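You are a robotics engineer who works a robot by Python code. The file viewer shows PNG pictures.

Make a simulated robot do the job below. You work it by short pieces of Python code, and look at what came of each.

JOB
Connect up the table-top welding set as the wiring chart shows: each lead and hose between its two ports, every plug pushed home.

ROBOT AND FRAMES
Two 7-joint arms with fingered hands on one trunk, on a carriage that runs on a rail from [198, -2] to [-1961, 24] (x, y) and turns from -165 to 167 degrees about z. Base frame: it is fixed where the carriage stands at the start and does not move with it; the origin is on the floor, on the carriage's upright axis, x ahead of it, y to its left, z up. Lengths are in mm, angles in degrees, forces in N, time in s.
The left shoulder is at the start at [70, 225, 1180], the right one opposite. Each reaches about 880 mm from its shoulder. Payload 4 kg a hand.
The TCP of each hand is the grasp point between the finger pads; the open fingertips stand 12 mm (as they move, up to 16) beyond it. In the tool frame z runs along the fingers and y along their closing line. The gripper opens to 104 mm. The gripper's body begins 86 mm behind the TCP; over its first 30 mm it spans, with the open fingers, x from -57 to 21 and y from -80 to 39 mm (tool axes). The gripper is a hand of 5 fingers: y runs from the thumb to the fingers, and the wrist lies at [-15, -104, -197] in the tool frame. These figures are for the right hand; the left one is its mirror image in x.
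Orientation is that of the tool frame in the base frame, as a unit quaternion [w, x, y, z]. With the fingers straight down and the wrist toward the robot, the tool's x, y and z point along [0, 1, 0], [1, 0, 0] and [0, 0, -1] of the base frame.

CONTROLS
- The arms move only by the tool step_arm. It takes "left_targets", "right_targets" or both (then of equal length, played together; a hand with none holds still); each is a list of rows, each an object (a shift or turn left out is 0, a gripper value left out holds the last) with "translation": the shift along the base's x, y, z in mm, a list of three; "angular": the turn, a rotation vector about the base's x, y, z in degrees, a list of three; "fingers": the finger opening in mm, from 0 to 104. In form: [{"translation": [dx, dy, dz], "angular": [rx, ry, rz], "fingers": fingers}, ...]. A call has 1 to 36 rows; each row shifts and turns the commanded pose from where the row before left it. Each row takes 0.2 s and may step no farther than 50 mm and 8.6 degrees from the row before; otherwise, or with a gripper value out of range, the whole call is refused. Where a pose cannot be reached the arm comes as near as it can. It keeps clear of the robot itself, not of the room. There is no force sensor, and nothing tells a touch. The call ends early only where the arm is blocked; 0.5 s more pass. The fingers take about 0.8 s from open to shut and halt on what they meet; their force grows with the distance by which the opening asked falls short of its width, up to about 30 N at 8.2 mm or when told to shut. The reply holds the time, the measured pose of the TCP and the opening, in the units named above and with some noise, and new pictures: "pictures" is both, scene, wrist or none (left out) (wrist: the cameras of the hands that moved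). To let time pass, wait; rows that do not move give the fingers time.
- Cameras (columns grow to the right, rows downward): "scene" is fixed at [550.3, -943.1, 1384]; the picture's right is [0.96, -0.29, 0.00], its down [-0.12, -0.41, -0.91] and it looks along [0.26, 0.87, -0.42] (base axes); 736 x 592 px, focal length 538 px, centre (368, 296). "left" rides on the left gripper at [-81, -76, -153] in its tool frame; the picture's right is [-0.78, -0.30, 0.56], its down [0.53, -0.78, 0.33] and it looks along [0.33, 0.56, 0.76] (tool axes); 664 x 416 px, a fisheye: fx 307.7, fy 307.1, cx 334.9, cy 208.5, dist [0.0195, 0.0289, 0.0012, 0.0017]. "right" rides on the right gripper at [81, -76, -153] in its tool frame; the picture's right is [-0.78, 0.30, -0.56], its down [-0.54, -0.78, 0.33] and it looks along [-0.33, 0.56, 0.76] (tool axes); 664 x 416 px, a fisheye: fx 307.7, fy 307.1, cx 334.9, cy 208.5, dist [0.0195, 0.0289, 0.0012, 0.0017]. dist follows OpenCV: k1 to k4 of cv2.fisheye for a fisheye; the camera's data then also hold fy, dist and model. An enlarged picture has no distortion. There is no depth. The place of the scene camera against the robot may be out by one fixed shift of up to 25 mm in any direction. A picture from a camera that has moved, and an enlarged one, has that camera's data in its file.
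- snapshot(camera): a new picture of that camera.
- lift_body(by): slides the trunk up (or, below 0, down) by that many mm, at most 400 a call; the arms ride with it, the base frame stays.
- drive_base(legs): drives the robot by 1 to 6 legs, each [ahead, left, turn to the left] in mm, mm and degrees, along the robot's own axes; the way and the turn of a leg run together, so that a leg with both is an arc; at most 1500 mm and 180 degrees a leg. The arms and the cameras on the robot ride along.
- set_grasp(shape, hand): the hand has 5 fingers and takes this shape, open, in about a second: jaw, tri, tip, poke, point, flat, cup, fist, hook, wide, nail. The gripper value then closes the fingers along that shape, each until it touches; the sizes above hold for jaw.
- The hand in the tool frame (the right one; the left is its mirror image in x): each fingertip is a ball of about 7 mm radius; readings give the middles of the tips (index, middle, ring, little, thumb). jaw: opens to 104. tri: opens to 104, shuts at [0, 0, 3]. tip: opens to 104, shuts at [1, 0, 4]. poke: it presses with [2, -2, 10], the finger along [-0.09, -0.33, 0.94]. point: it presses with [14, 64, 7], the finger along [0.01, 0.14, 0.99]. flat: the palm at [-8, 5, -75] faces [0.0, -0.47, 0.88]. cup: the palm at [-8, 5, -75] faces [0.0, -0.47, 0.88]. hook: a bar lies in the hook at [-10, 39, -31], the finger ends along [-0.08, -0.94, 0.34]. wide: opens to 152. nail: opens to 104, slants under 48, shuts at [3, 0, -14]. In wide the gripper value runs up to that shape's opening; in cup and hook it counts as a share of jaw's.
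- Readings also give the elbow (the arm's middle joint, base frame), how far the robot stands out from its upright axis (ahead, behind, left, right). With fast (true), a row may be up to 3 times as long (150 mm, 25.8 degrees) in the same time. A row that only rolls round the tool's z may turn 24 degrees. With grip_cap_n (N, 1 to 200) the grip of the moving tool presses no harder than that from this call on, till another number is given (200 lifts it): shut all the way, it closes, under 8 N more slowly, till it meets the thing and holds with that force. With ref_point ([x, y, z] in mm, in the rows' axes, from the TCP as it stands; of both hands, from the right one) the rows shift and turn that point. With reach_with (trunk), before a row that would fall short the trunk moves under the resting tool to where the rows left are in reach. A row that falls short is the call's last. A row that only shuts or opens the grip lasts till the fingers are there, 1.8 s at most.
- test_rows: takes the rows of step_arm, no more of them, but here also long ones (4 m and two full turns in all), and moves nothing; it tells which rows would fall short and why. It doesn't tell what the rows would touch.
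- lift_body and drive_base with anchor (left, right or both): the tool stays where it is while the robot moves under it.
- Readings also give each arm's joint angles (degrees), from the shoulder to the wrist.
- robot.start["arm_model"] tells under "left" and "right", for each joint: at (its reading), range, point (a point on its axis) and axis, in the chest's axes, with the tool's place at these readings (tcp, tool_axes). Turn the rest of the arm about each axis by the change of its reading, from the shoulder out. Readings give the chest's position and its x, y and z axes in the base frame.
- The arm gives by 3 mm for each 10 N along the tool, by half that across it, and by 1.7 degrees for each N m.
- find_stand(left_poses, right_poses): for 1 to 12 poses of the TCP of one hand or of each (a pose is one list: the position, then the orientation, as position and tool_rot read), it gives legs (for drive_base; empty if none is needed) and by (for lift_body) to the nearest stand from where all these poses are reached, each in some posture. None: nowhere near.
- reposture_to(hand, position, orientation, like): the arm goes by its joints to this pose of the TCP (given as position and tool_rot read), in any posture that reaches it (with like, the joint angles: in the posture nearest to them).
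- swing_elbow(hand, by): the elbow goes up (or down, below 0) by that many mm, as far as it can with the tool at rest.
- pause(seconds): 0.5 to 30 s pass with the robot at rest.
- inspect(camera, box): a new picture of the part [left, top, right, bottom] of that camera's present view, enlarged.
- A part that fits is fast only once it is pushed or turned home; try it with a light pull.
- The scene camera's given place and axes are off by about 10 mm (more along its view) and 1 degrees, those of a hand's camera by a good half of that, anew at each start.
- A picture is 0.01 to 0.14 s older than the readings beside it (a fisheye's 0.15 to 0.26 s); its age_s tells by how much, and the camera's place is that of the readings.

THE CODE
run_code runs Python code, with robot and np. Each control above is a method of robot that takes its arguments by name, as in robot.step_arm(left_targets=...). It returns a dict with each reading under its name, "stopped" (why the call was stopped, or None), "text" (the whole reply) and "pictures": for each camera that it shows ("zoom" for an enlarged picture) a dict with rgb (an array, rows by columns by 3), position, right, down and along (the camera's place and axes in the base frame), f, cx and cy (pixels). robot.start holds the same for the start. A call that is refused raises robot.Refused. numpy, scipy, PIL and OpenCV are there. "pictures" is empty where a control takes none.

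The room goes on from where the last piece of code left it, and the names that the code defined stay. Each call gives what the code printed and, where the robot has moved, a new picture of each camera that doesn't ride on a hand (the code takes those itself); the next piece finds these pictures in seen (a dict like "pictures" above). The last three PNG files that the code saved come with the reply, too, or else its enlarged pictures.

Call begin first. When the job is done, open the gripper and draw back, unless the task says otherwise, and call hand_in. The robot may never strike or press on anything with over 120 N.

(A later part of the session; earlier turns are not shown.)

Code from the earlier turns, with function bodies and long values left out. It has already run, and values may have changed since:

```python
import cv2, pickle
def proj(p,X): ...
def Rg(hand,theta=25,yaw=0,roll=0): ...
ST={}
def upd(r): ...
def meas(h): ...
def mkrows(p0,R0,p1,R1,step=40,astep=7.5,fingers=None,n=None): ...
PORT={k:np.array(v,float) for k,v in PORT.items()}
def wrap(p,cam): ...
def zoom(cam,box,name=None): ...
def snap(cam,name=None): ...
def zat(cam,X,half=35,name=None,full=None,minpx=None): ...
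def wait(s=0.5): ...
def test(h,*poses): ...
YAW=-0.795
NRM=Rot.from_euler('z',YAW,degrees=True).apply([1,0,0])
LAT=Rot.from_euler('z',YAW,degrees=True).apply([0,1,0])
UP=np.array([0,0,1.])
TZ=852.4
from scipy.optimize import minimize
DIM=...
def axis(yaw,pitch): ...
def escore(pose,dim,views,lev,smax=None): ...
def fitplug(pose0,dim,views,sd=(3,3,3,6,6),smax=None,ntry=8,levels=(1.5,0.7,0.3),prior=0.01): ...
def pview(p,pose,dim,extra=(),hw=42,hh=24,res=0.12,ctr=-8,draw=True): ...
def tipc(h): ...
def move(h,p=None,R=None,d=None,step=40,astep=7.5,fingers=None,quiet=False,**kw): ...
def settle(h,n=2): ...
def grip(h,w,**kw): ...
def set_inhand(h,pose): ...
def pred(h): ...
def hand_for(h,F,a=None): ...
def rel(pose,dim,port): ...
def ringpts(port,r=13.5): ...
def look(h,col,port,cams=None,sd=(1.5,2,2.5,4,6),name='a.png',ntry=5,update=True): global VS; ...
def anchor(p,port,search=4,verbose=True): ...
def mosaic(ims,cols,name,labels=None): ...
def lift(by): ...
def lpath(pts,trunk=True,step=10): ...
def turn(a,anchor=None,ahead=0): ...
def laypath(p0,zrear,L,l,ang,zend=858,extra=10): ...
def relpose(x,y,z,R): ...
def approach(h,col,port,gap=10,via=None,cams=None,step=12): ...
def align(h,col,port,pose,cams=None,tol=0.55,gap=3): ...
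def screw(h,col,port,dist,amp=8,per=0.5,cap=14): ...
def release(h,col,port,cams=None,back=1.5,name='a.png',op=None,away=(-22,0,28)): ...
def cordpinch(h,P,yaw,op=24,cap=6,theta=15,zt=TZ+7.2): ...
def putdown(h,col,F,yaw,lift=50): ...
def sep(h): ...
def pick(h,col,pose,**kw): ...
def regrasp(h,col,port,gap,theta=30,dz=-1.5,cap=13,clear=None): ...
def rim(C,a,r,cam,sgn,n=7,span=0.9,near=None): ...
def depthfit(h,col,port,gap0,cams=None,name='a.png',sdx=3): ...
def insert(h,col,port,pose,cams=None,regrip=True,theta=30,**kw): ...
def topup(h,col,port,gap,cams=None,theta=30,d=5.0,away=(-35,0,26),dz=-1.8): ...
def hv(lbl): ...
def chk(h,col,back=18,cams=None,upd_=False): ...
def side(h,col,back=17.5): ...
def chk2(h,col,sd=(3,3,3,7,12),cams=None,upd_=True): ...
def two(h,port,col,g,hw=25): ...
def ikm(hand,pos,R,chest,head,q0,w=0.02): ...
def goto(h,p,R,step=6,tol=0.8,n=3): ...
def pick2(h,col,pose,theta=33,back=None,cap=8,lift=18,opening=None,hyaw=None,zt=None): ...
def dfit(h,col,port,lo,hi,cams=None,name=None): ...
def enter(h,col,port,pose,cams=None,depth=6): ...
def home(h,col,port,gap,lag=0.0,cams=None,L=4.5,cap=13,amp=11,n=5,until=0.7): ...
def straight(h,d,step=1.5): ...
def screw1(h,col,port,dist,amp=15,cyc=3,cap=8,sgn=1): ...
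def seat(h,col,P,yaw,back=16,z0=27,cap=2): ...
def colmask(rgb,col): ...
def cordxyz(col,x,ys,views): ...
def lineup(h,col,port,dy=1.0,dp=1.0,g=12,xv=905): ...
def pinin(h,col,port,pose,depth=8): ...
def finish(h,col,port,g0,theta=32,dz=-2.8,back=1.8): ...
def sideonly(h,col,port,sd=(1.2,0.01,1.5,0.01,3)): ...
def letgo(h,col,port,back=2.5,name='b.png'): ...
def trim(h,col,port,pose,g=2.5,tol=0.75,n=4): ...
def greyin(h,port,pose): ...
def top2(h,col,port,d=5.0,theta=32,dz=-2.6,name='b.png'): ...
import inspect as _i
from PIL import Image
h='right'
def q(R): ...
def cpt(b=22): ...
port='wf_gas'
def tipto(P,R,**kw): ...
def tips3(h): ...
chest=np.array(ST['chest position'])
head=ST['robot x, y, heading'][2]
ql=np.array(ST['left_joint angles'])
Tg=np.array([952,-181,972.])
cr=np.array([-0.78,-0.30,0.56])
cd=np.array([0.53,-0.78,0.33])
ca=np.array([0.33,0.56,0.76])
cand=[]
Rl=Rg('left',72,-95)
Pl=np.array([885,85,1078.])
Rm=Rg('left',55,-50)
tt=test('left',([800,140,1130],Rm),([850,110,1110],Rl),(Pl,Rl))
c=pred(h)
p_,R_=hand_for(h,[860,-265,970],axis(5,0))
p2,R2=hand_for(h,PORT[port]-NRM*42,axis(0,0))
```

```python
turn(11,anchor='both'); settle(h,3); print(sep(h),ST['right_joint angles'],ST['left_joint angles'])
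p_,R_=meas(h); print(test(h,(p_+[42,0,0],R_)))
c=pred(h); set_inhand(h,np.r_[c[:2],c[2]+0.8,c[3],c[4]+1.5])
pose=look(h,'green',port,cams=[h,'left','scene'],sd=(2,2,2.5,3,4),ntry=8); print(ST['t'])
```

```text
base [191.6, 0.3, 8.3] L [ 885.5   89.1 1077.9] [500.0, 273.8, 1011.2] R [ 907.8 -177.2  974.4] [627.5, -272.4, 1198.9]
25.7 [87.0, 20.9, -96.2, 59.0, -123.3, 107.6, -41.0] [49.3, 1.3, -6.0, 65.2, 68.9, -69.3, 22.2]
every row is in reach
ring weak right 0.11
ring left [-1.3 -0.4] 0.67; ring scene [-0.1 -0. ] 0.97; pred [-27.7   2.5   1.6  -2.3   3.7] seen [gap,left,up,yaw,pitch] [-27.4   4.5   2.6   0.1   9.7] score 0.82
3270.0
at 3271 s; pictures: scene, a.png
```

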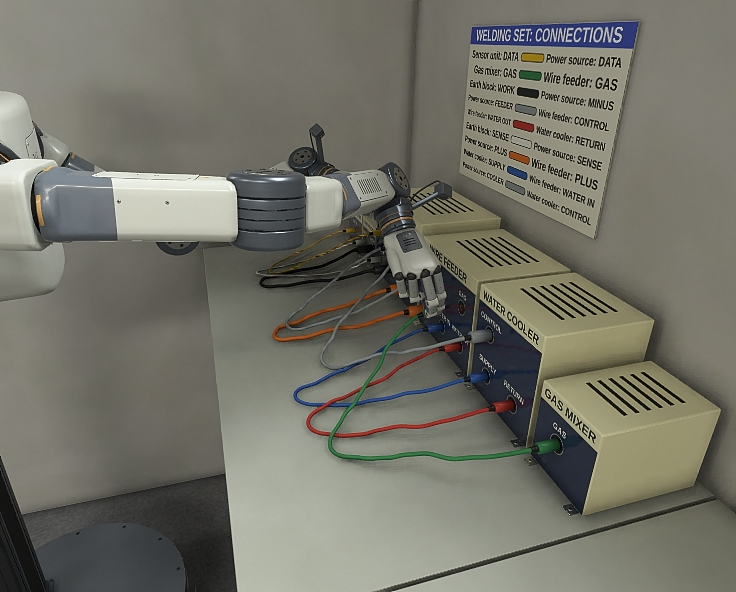

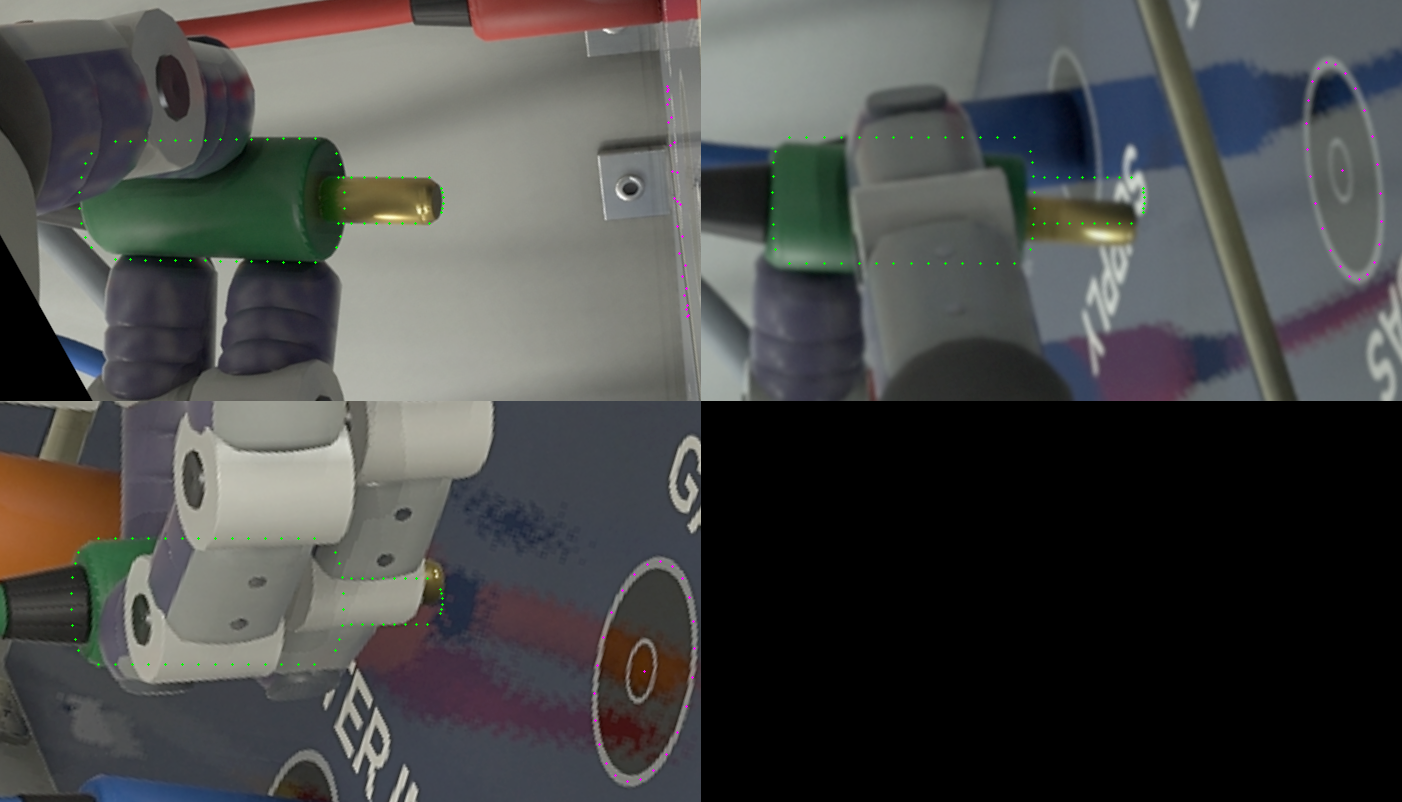

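```python
tipto([850,-255,962],Rg(h,8,10,-4),step=16,astep=6); print(sep(h))
tipto([809,-303,905],Rg(h,3,45,-2),step=14,astep=7); print(sep(h))
tipto([802,-308,880],Rg(h,0,54),step=8,astep=5); print(sep(h),ST['right_joint angles'])
v=zat(h,tipc(h).mean(0),45); v2=zat('scene',tipc(h).mean(0),45); mosaic([cv2.resize(x['rgb'],(600,600)) for x in(v,v2)],2,'a.png'); print(tips3(h))
```

```text
24.9
24.9
24.9 [84.2, 62.4, -106.5, 103.8, -137.1, 72.4, -79.4]
[[ 816.2 -309.7  879.7]
 [ 806.1 -322.8  881.4]
 [ 792.1 -300.4  881.5]]
at 3278 s; pictures: scene, a.png
```

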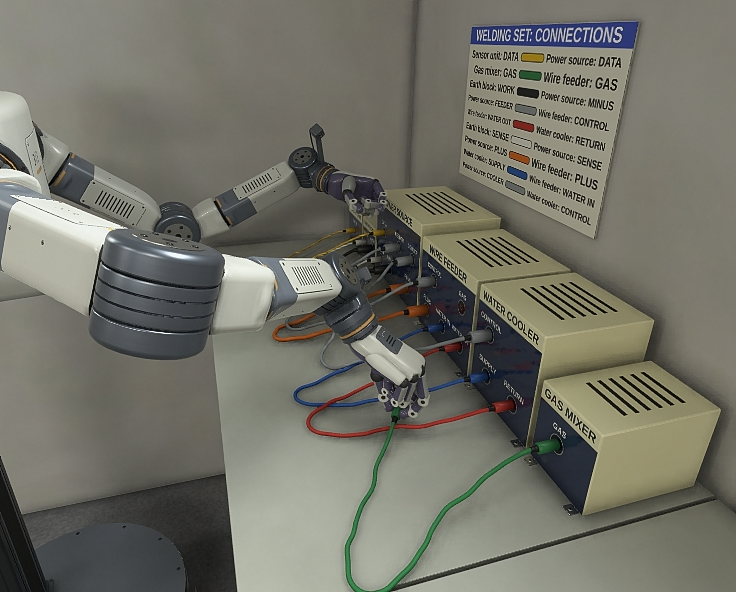

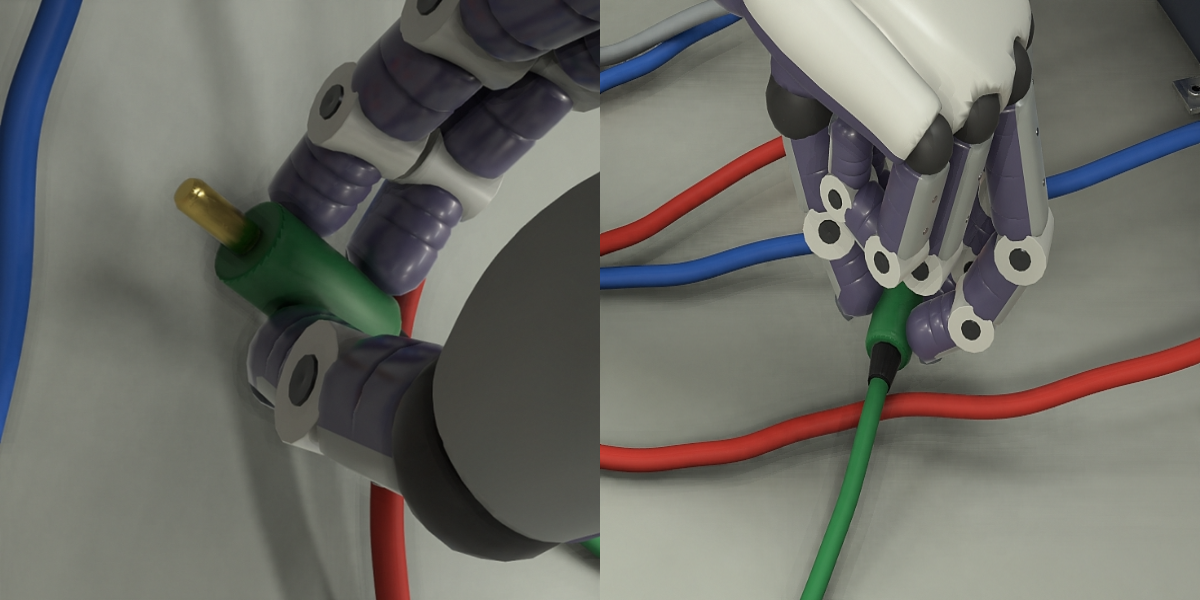

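```python
t_=tips3(h).mean(0); straight(h,[802.5-t_[0],-312.5-t_[1],TZ+12-t_[2]],2.5); grip(h,0,grip_cap_n=2); straight(h,[0,0,-2],1); grip(h,21); settle(h); print(tips3(h))
move(h,d=[0,0,22],step=6,quiet=True); move(h,[780,-340,960],Rg(h,20,50),step=15,astep=6,quiet=True)
upd(robot.set_grasp(shape='tip',hand=h)); grip(h,22)
R_=Rg(h,28,58); tipto([790,-325,TZ+60],R_,step=12,astep=4); settle(h)
vs=[zat(cc,[803,-306,862],42) for cc in(h,)]
ps2,s=fitplug(np.array([807,-296,TZ+7.5,60,-5.]),DIM['green'],vs,sd=(3,3,0,5,1.5),ntry=8,levels=(2,1.0,0.5,0.3)); print(ps2,s,ST['right_joint angles'])
mosaic([pview(v,ps2,DIM['green'],hh=30) for v in vs],1,'a.png')
```

```text
moved [ -2.8   0.8 -17.2] sep 22.8
width 10.8 [[8.4, 11.9, 4.4], [0.9, -12.0, 3.0]]
moved [ 1.   0.3 -0.6] sep 23.9
width 20.7 [[7.7, 18.1, 3.7], [1.1, -18.3, 2.7]]
[[ 820.  -312.6  861.5]
 [ 809.8 -325.6  861.2]
 [ 786.6 -297.5  862.9]]
width 22.4 [[0.4, 17.6, 3.7], [-0.3, -19.0, 2.7]]
[ 804.8 -290.7  859.9   60.1   -5. ] 1.3087397228228175 [78.6, 82.1, -102.5, 111.7, -145.5, 40.0, -70.6]
at 3294 s; pictures: scene, a.png
```

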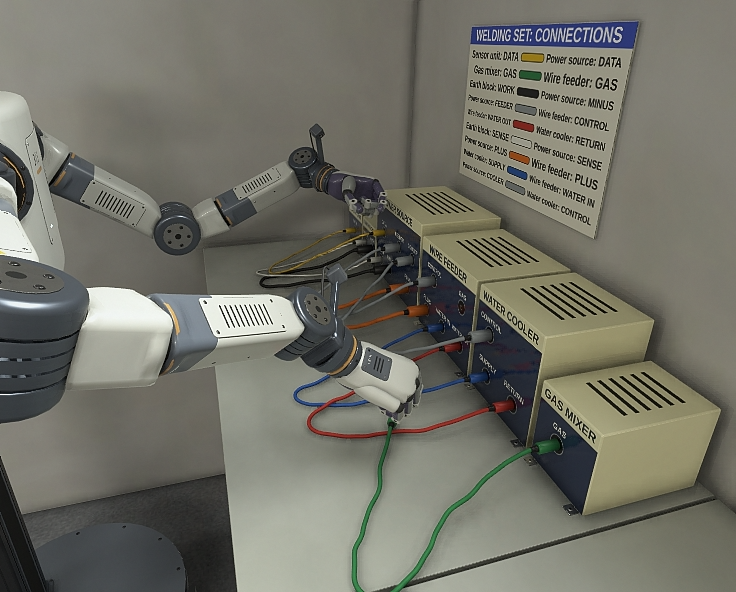

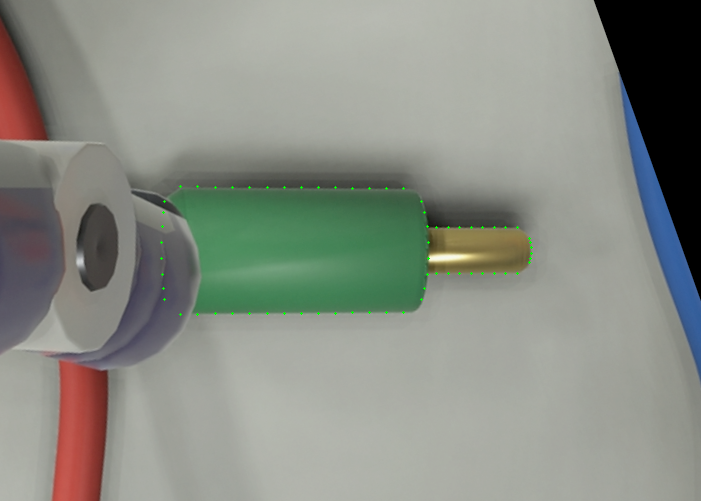

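```python
import time
t0=time.time(); v1=zoom(h,[200,230,310,340]); t1=time.time(); v2=zoom('scene',[400,260,500,360]); t2=time.time(); print('zoom',t1-t0,t2-t1)
t0=time.time(); anchor(v2,'wf_gas'); print('anchor',time.time()-t0)
v1=zat(h,[803,-306,862],42)
for k in range(2):
    t0=time.time(); fitplug(ps2,DIM['green'],[v1,v2],sd=(1,1,1,2,3),ntry=1,levels=(1.0,0.5,0.3)); print('fit',time.time()-t0)
t0=time.time(); [escore(ps2,DIM['green'],[v1,v2],0.5,None) for k in range(100)]; print((time.time()-t0)/100)
```

```text
zoom 1.2276859283447266 0.7849462032318115
ring scene [-0.1 -0. ] 0.99; anchor 0.031246662139892578
fit 0.306659460067749
fit 0.22522234916687012
0.0009484720230102539
at 3294 s; pictures: 5861_zoom.png, 5862_zoom.png, 5864_zoom.png
```

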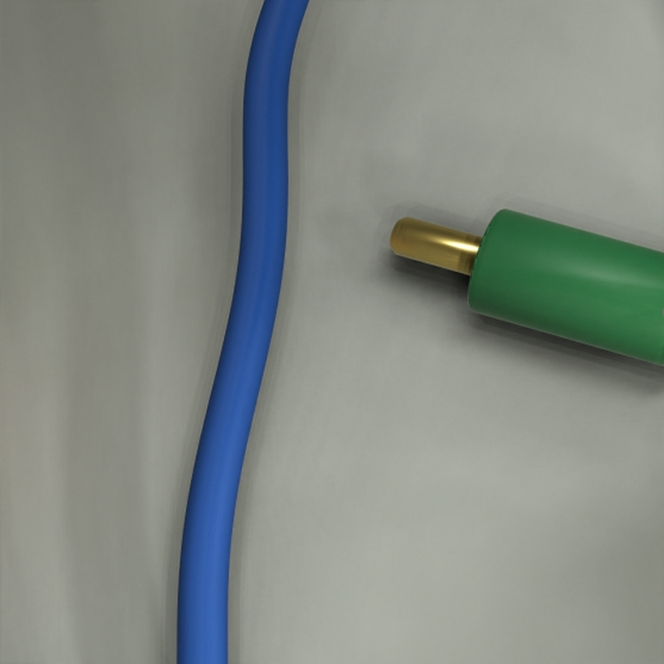

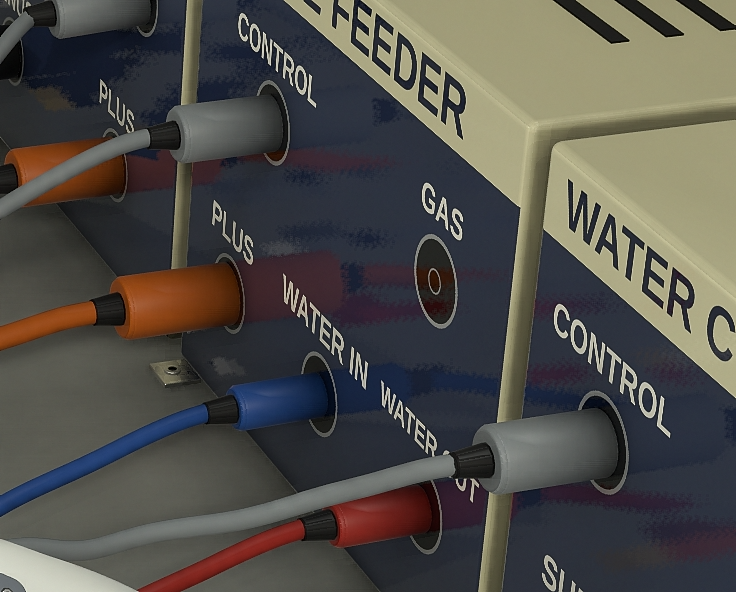

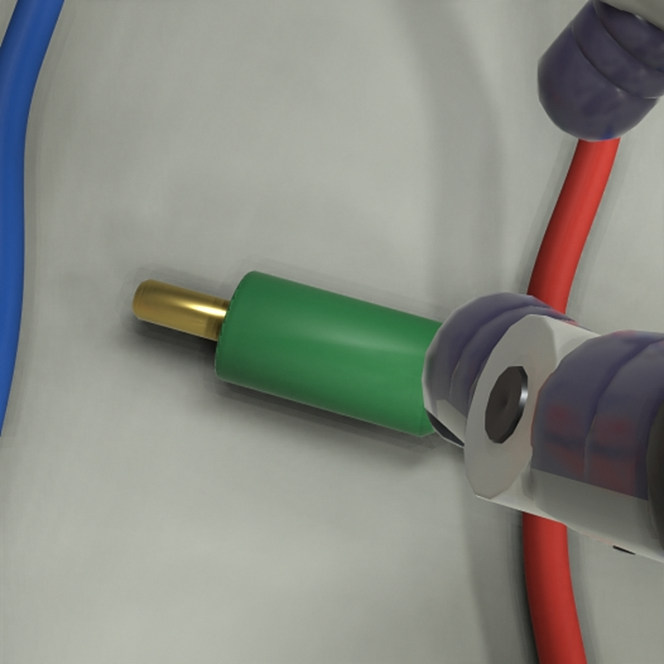

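```python
src=_i.getsource(anchor).replace('def anchor(','def anchor2(').replace("if s.max()<0.15: print('ring weak',p['cam'],round(float(s.max()),2)); return p","p['asc']=(round(float(s.max()),2),np.round(b*mm,1).tolist())\n    if s.max()<0.25: return p")
exec(src)
BB=23.0; LOG=[]
def cpose(C,yaw,pitch): return np.r_[C+axis(yaw,pitch)*BB,yaw,pitch]
def qlook(h,port,boxes,scan=(-3,7),smax=None,sdp=3.5):
    v1=zoom(h,boxes[0]); r=robot.inspect(camera='scene',box=[int(round(b)) for b in boxes[1]]); v2=wrap(r['pictures']['zoom'],'scene'); tq=r.get('t',ST['t'])
    anchor2(v1,port,2.2,False); anchor2(v2,port,1.0,False); vs=[v1,v2]; dim=DIM['green']
    c=pred(h); C=c[:3]-axis(*c[3:5])*BB
    cands=[(escore(cpose(C+[0,dy,dz],c[3],c[4]+dp),dim,vs,1.5,smax),dy,dz,dp) for dp in np.arange(scan[0],scan[1]+.1,2.5) for dy in(-1.5,0,1.5) for dz in(-1.5,0,1.5)]
    cands.sort(reverse=True); sd=np.array([1.2,1.2,1.2,2.5,sdp]); res=[]
    for _,dy,dz,dp in cands[:2]:
        x=np.array([0,dy,dz,0,dp])/sd; x0=np.array([0,0,0,0,dp])/sd
        ex=lambda x:cpose(C+x[:3]*sd[:3],c[3]+x[3]*sd[3],c[4]+x[4]*sd[4])
        for j,lev in enumerate((1.5,0.7,0.3)):
            s=minimize(lambda x:-escore(ex(x),dim,vs,lev,smax)+0.008*((x-x0)**2).sum(),x,method='Nelder-Mead',options=dict(initial_simplex=np.r_[[x],x+np.eye(5)*0.7/(1+1.5*j)],xatol=0.03,fatol=2e-3,maxfev=90)); x=s.x
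        res.append((s.fun,ex(x)))
    res.sort(key=lambda r:r[0]); pose=res[0][1]; set_inhand(h,pose); r_=rel(pose,dim,port)
    LOG.append(dict(t=tq,pose=pose,vs=vs,txt='t %.1f seen %s dpitch %.1f score %.2f rings %s %s sep %.1f'%(tq,np.round(r_,1),pose[4]-c[4],-res[0][0],v1.get('asc'),v2.get('asc'),sep(h))))
    return pose,tq,pose[4]-c[4]
def rowsgo(h,rows,**kw):
    r=upd(robot.step_arm(**{h+'_targets':rows},pictures='none',**kw))
    if r.get('stopped') or 'out of reach' in r['text']: LOG.append(dict(txt=r['text'][:300])); return False
    return True
r=robot.inspect(camera='scene',box=[400,260,500,360]); print([k for k in r.keys()])
for th in (15,25,35):
    R_=Rg(h,th,-2); print(th,test(h,([800,-312,892],Rg(h,38,55)),([820,-295,945],Rg(h,36,20)),([850,-262,972],Rg(h,33,5)),([915,-181,974],R_),([945,-181,974],R_))[:200])
```

```text
['stopped', 'text', '5.92 times; it has an f, cx and cy of its own', 'pictures']
15 every row is in reach
25 every row is in reach
35 every row is in reach
at 3294 s; pictures: scene, 5865_zoom.png
```

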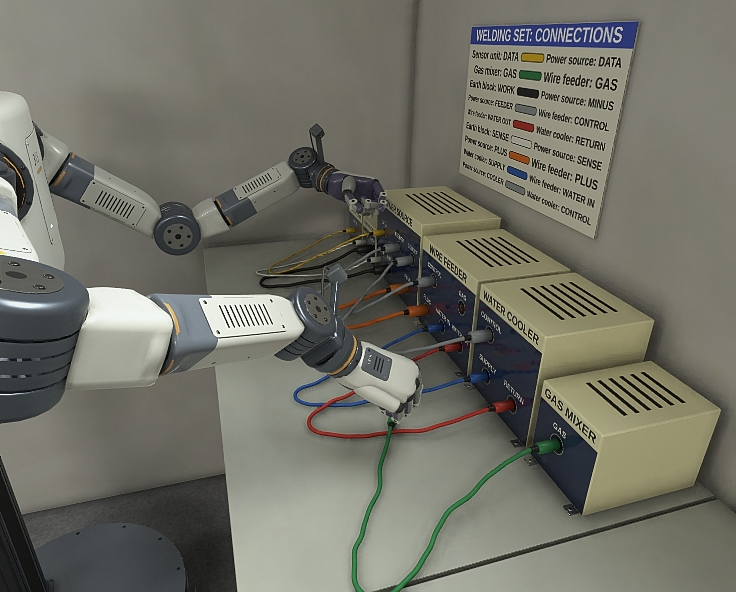

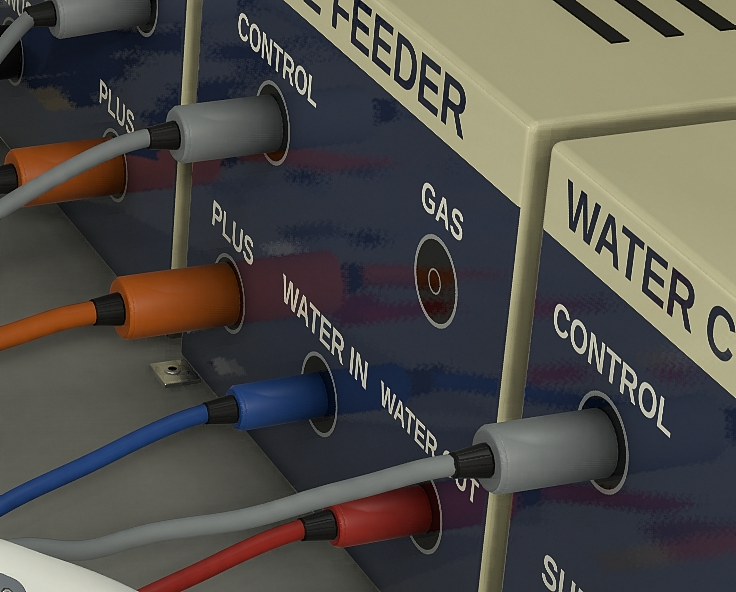

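```python
pose=ps2; R_=Rg(h,37,pose[3]-2); G=pose[:3]-axis(*pose[3:5])*22.5; G[2]=TZ+5.8; pg=G-R_.apply([0,0,3.2])
move(h,pg+[0,0,22],R_,fingers=22,quiet=True); settle(h)
vs=[zat(h,G,42)]; ps2,s=fitplug(pose,DIM['green'],vs,sd=(1.5,1.5,0,3,1),ntry=5,levels=(1.0,0.5,0.3)); print(ps2,s); pose=ps2
G=pose[:3]-axis(*pose[3:5])*22.3; G[2]=TZ+5.8; pg=G-R_.apply([0,0,3.2])
goto(h,pg+[0,0,6],R_,step=8); move(h,d=[0,0,-6],step=3,quiet=True); print('err',settle(h,3)[0]-pg)
grip(h,18); grip(h,0,grip_cap_n=7); wait(); grip(h,0,grip_cap_n=12); settle(h,3); print(sep(h),tipc(h)-[0,0,TZ])
vs=[zat(h,G,42)]; ps3,s=fitplug(pose,DIM['green'],vs,sd=(1.5,1.5,0,3,2),ntry=5,levels=(1.0,0.5,0.3)); print(ps3,s); set_inhand(h,ps3)
print('pinch back',(ps3[:3]-tipc(h))@axis(*ps3[3:5]))
mosaic([pview(v,ps3,DIM['green'],hh=30) for v in vs],1,'a.png')
```

```text
[ 805.2 -291.1  859.9   59.8   -5.3] 1.1515085751810183
err [-0.6 -0.8  2.2]
width 18.9 [[-0.2, 15.6, 4.5], [-0.5, -17.6, 2.7]]
width 12.8 [[0.8, 12.5, 3.7], [0.2, -12.9, 2.9]]
width 12.9 [[0.8, 12.5, 3.7], [0.2, -12.9, 2.9]]
25.4 [[ 804.5 -316.9    8.2]
 [ 782.5 -304.2    8.3]]
[ 805.7 -291.7  859.9   58.3   -6. ] 1.273223423874463
pinch back [22.1 22.9]
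at 3309 s; pictures: scene, a.png
```

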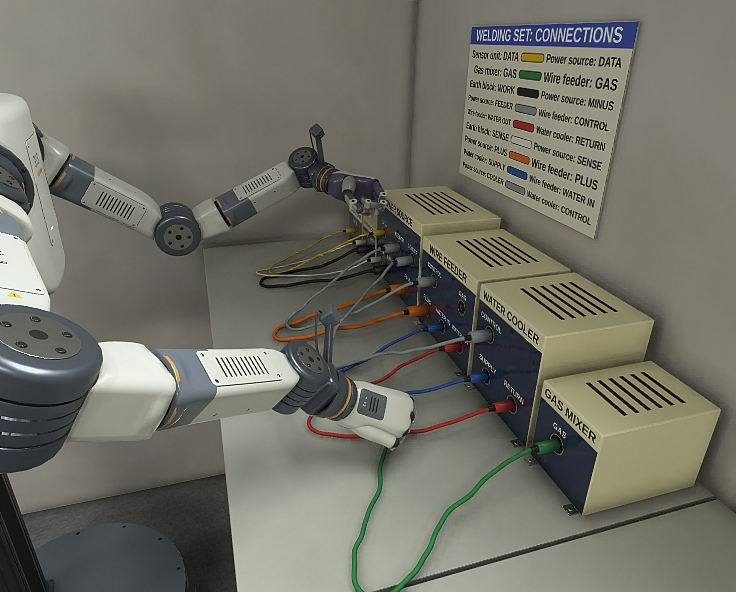

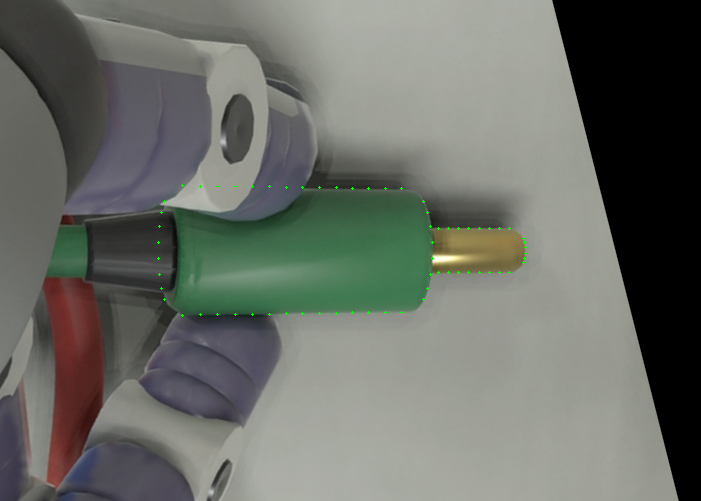

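```python
BB=22.5; LOG=[]; dimg=DIM['green']; port='wf_gas'
full=snap(h); c=pred(h); uv=proj(full,c[:3]+axis(c[3],8)*2); hp=48*full['f']/np.linalg.norm(c[:3]-full['position'])
boxes=[[uv[0]-hp,max(uv[1]-hp,0),uv[0]+hp,min(uv[1]+hp,415)],[395,258,495,358]]
def servo(h,port,rate=1.2,first=True,nmax=7):
    pose,tq,dp=qlook(h,port,boxes,scan=(-10,15) if first else (-3,8),sdp=5)
    for k in range(nmax):
        r=rel(pose,dimg,port); drift=rate*np.radians(1)*(BB+14); p,R=meas(h); T=pose[:3]+axis(*pose[3:5])*14
        th=np.degrees(np.arcsin(R.apply([0,0,1])@NRM))
        if sep(h)<19: LOG.append(dict(txt='grip lost')); return False
        if k>0 and -r[0]<5.5 and abs(r[1])<1.0 and abs(r[2]+drift*1.5)<1.5 and abs(r[4])<10:
            cor=-LAT*r[1]*0.9-UP*(r[2]+drift*1.5); fw=-r[0]+6.5
            rows=[{'translation':(cor+NRM*0.8).tolist()}]+[{'translation':(NRM*(fw-0.8)/4).tolist()}]*4
            rowsgo(h,rows); LOG.append(dict(txt='ENTER cor %s'%np.round(cor,1)))
            pose,tq,dp=qlook(h,port,boxes,scan=(-5,6),smax=8); r=rel(pose,dimg,port)
            if r[0]>1.8 and np.hypot(r[1],r[2])<2.2: return True
            LOG.append(dict(txt='missed')); rowsgo(h,[{'translation':(-NRM*3.0).tolist()}]*3)
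            pose,tq,dp=qlook(h,port,boxes,scan=(-5,10)); continue
        pt=-rate*3.0; dpit=np.clip(pt-r[4],max(-12,14-th),10) if abs(pt-r[4])>3 else 0; dyaw=-r[3] if abs(r[3])>3 else 0
        rv=-LAT*dpit+UP*dyaw; d=NRM*(-r[0]-3.2)-LAT*r[1]*0.9-UP*(r[2]+drift*3.2)
        n=max(2,int(np.ceil(np.linalg.norm(d)/6)),int(np.ceil(np.linalg.norm(rv)/5)))
        rowsgo(h,[{'translation':(d/n).tolist(),'angular':(rv/n).tolist()}]*n,ref_point=(T-p).tolist())
        t0=tq; pose,tq,dp=qlook(h,port,boxes); rate=float(np.clip(0.6*rate+0.4*dp/max(tq-t0,0.8),0.3,2.5)); LOG[-1]['txt']+=' theta %.0f rate %.2f'%(th+dpit,rate)
    return False
rowsgo(h,[{'translation':[0,0,5.]}]*3)
c=pred(h); C=c[:3]-axis(*c[3:5])*BB; set_inhand(h,cpose(C+[0,0,1],c[3]+3,c[4]+13))
pS,RS=hand_for(h,PORT[port]-NRM*27-UP*3,axis(YAW,-4))
p0,R0=meas(h); rows=[]
for P_,R_ in (([800,-310,895],Rg(h,37,48)),([820,-295,945],Rg(h,35,22)),([850,-262,974],Rg(h,31,6)),(pS,RS)):
    rows+=mkrows(p0,R0,P_,R_,15,7); p0,R0=np.array(P_,float),R_
okk=rowsgo(h,rows); res=servo(h,port) if okk else None
if res: screw1(h,'green',port,3.0,amp=10,cyc=2,cap=12)
for l in LOG: print(l['txt'])
print(res,sep(h))
L_=[l for l in LOG if 'vs' in l]; ims=[]
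for l in L_[-3:]: ims+=[pview(v,l['pose'],dimg,ringpts(port),ctr=3) for v in l['vs']]
mosaic(ims,2,'a.png'); mosaic(two(h,port,'green',16),2,'b.png')
```

```text
screw 3.0 hand moved [1.3 1.  0.3] sep 22.7
t 3314.2 seen [-13.4   2.7  -1.3   3.    4.4] dpitch 8.4 score 1.10 rings (0.82, [-0.6, -1.1]) (0.96, [-0.1, -0.0]) sep 25.4
t 3315.9 seen [-3.  -3.   1.3  0.5  2.3] dpitch 5.8 score 1.10 rings (0.12, [-2.0, 0.1]) (0.89, [-0.1, -0.0]) sep 25.6 theta 18 rate 2.09
t 3316.6 seen [-3.2  0.  -3.3  0.8 -0.1] dpitch 1.8 score 0.97 rings (0.06, [-1.8, 0.7]) (0.89, [-0.1, -0.0]) sep 25.6 theta 14 rate 2.13
ENTER cor [-0.  -0.   1.3]
t 3318.0 seen [ 5.6  1.1 -0.3  4.   1.9] dpitch 1.9 score 1.05 rings (0.01, [1.0, -1.5]) (0.87, [-0.1, -0.0]) sep 24.1
True 22.7
at 3322 s; pictures: scene, a.png, b.png
```

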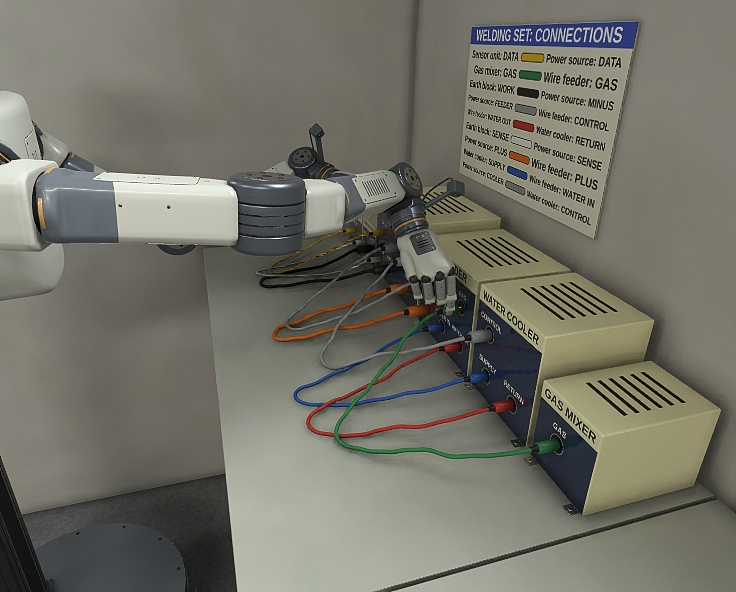

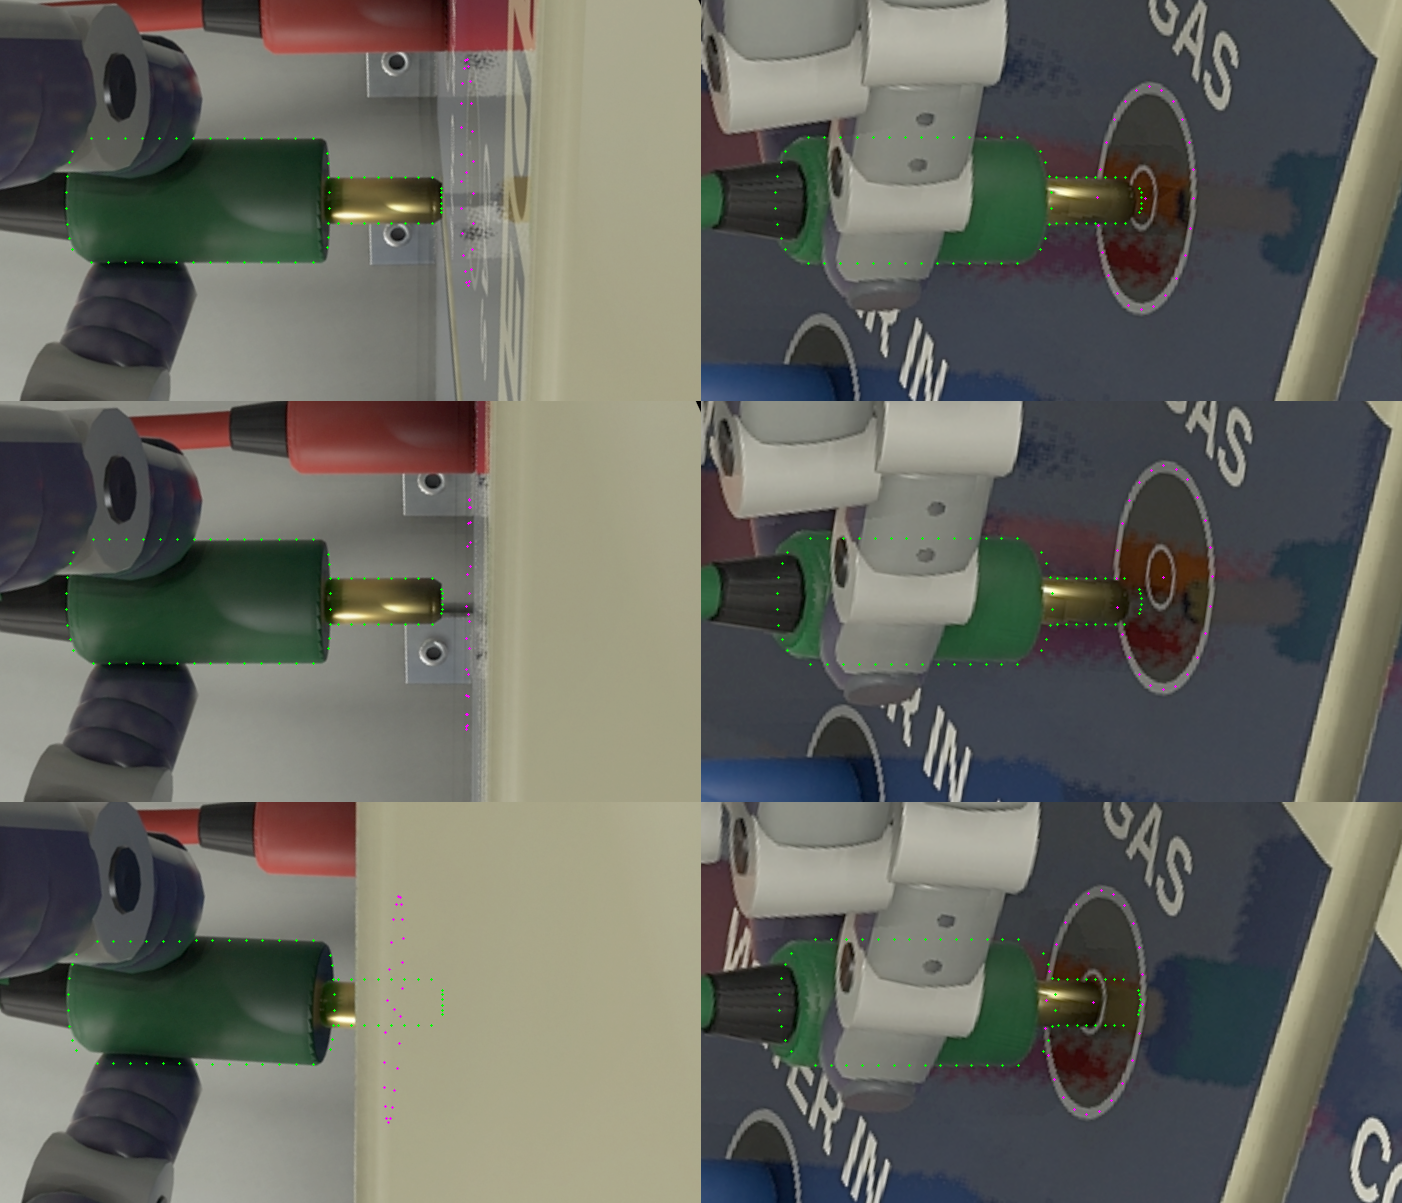

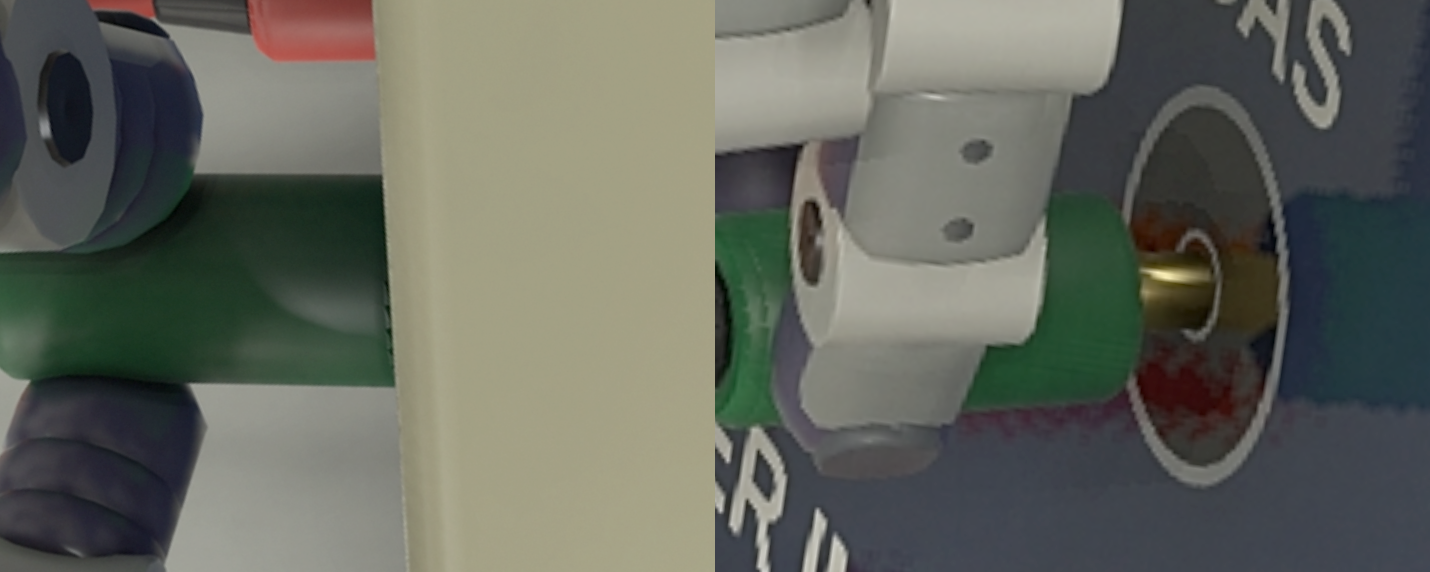

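```python
straight(h,[0,0,0.8]); screw1(h,'green',port,3.5,amp=11,cyc=3,cap=12)
p_,R_=meas(h); t_=tipc(h).mean(0)
rowsgo(h,[{'angular':(-LAT*3.0).tolist()}]*4,ref_point=(t_-p_).tolist()); settle(h); print(sep(h),meas(h)[1].apply([0,0,1]))
g,im=dfit(h,'green',port,2,10,name='b.png')
```

```text
moved [1.1 0.3 0.1] sep 22.7
screw 3.5 hand moved [4.2 0.2 1.1] sep 22.4
22.7 [ 0.4 -0.  -0.9]
wf_gas gap 5.1 yaw 0.0 pitch 3.0 score 3.0
at 3331 s; pictures: scene, b.png
```

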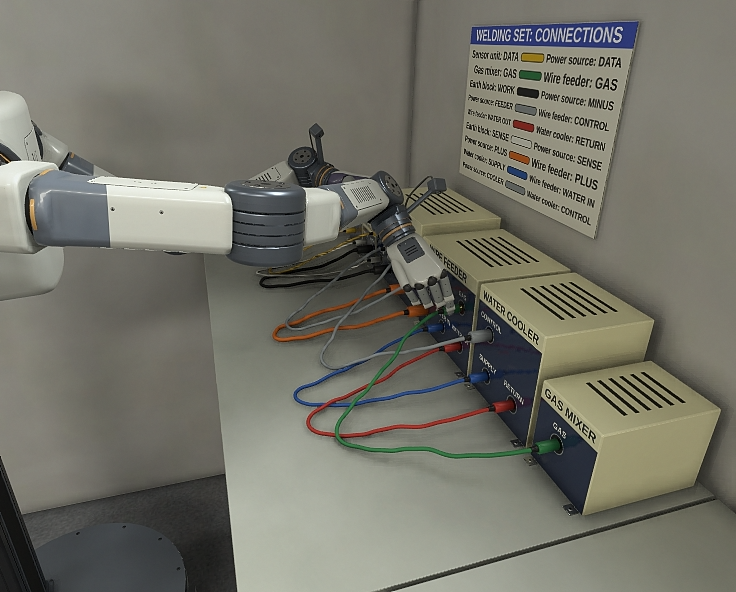

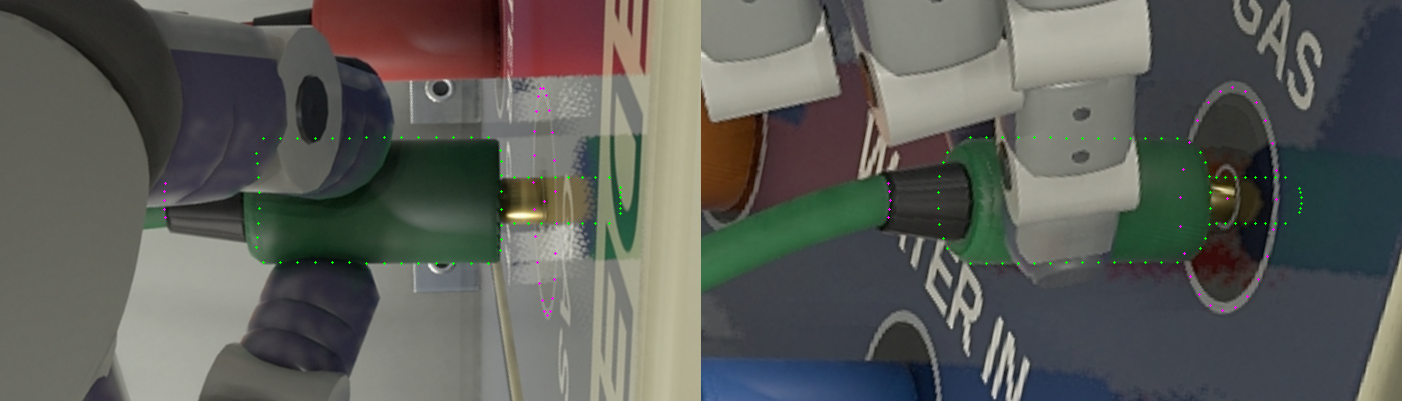

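```python
screw1(h,'green',port,2.0,amp=10,cyc=2,cap=11)
g,im=dfit(h,'green',port,1,7,name='a.png')
if g<6:
    straight(h,-NRM*1.2); grip(h,26)
    regrasp(h,'green',port,g,theta=32,dz=-3.0); print(sep(h))
    g,im3=dfit(h,'green',port,g-2,g+3.5,name='b.png')
```

```text
screw 2.0 hand moved [ 3.1 -1.2  0.5] sep 22.2
wf_gas gap 4.9 yaw -0.5 pitch 2.5 score 3.1
moved [-0.3 -0.1 -0. ] sep 23.8
width 27.5 [[-0.1, 20.5, 3.6], [0.3, -21.1, 2.8]]
width 27.5 [[-0.1, 20.5, 3.6], [0.3, -21.1, 2.8]]
regrasp err [-0.7  0.9  0.3]
width 12.6 [[0.8, 12.5, 4.1], [-0.1, -11.0, 2.8]]
23.5
wf_gas gap 4.8 yaw 1.5 pitch 1.5 score 3.7
at 3348 s; pictures: scene, a.png, b.png
```

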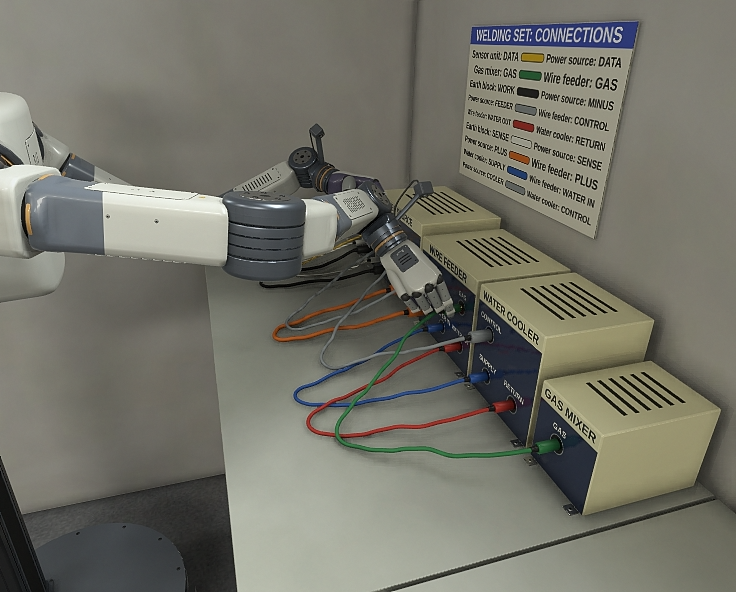

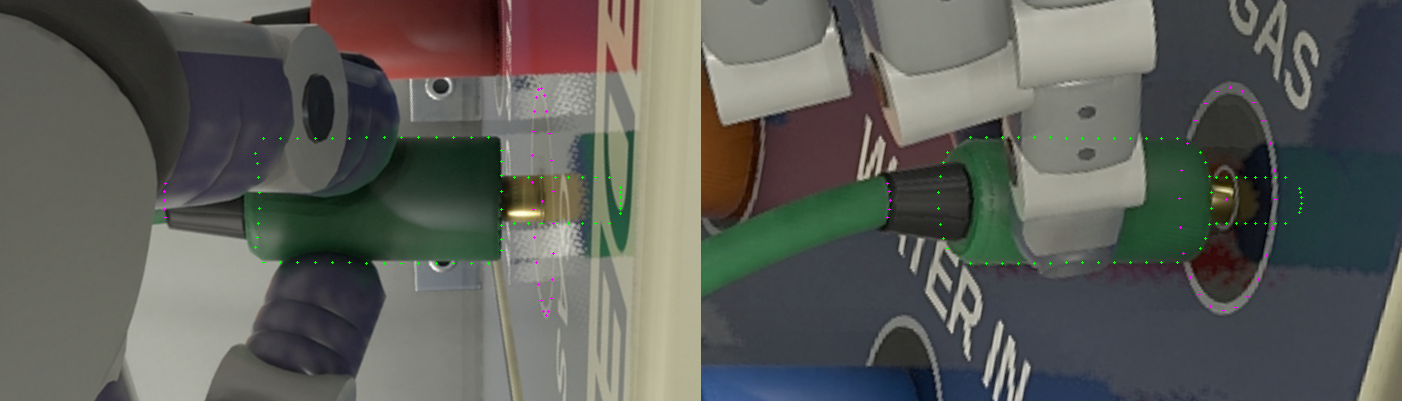

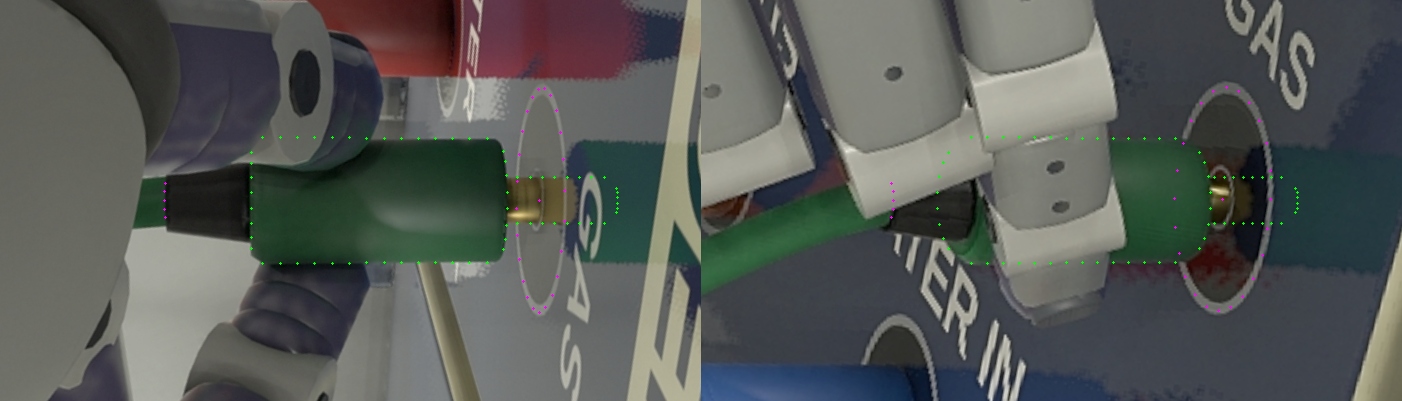

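```python
gap,lag=home(h,'green',port,g); print(gap,lag)
```

```text
screw 8.300000000000006 hand moved [5.  0.  2.6] w 12.2
wf_gas gap 2.4 yaw 2.0 pitch -0.5 score 3.6
  lag 5.9 sep 23.9
screw 0.05 hand moved [ 1.7  0.3 -0.7] w 12.3
wf_gas gap -0.1 yaw -0.5 pitch 0.5 score 3.0
  lag 3.4 sep 22.5
-0.10000000000000009 3.4499999999999997
at 3359 s; pictures: scene, b.png
```

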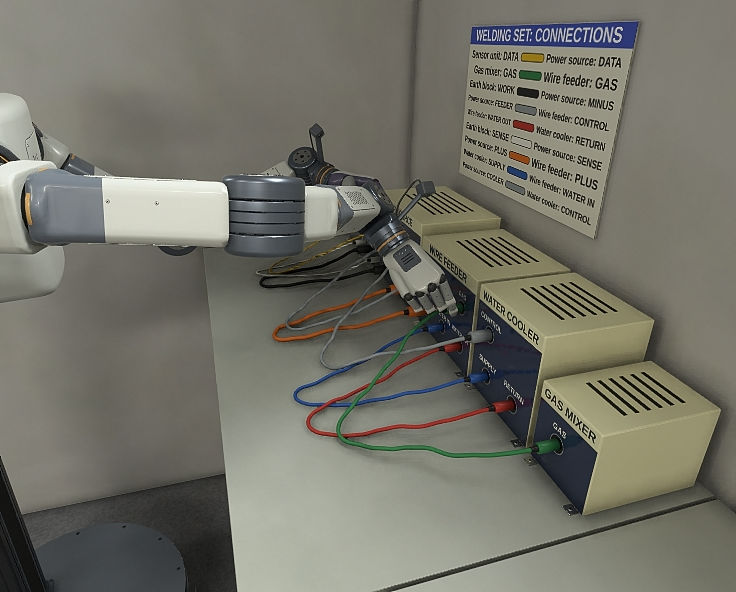

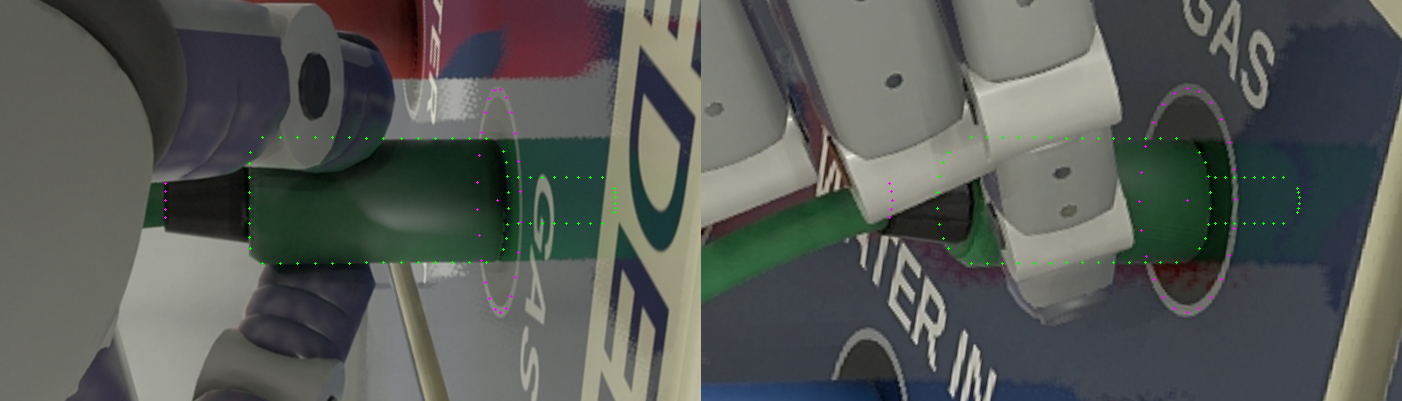

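```python
screw(h,'green',port,0.8,per=0.8/16+1e-6,amp=10,cap=13); print(sep(h))
g=letgo(h,'green',port,back=1.8)
```

```text
screw 0.8 hand moved [-1.2 -0.1  1.9] w 12.2
23.4
moved [ 0.   1.1 -1.4] sep 23.2
width 31.9 [[-0.6, 21.8, 3.9], [-0.2, -23.3, 3.2]]
wf_gas gap 0.2 yaw 0.5 pitch 1.5 score 3.2
at 3370 s; pictures: scene, b.png
```

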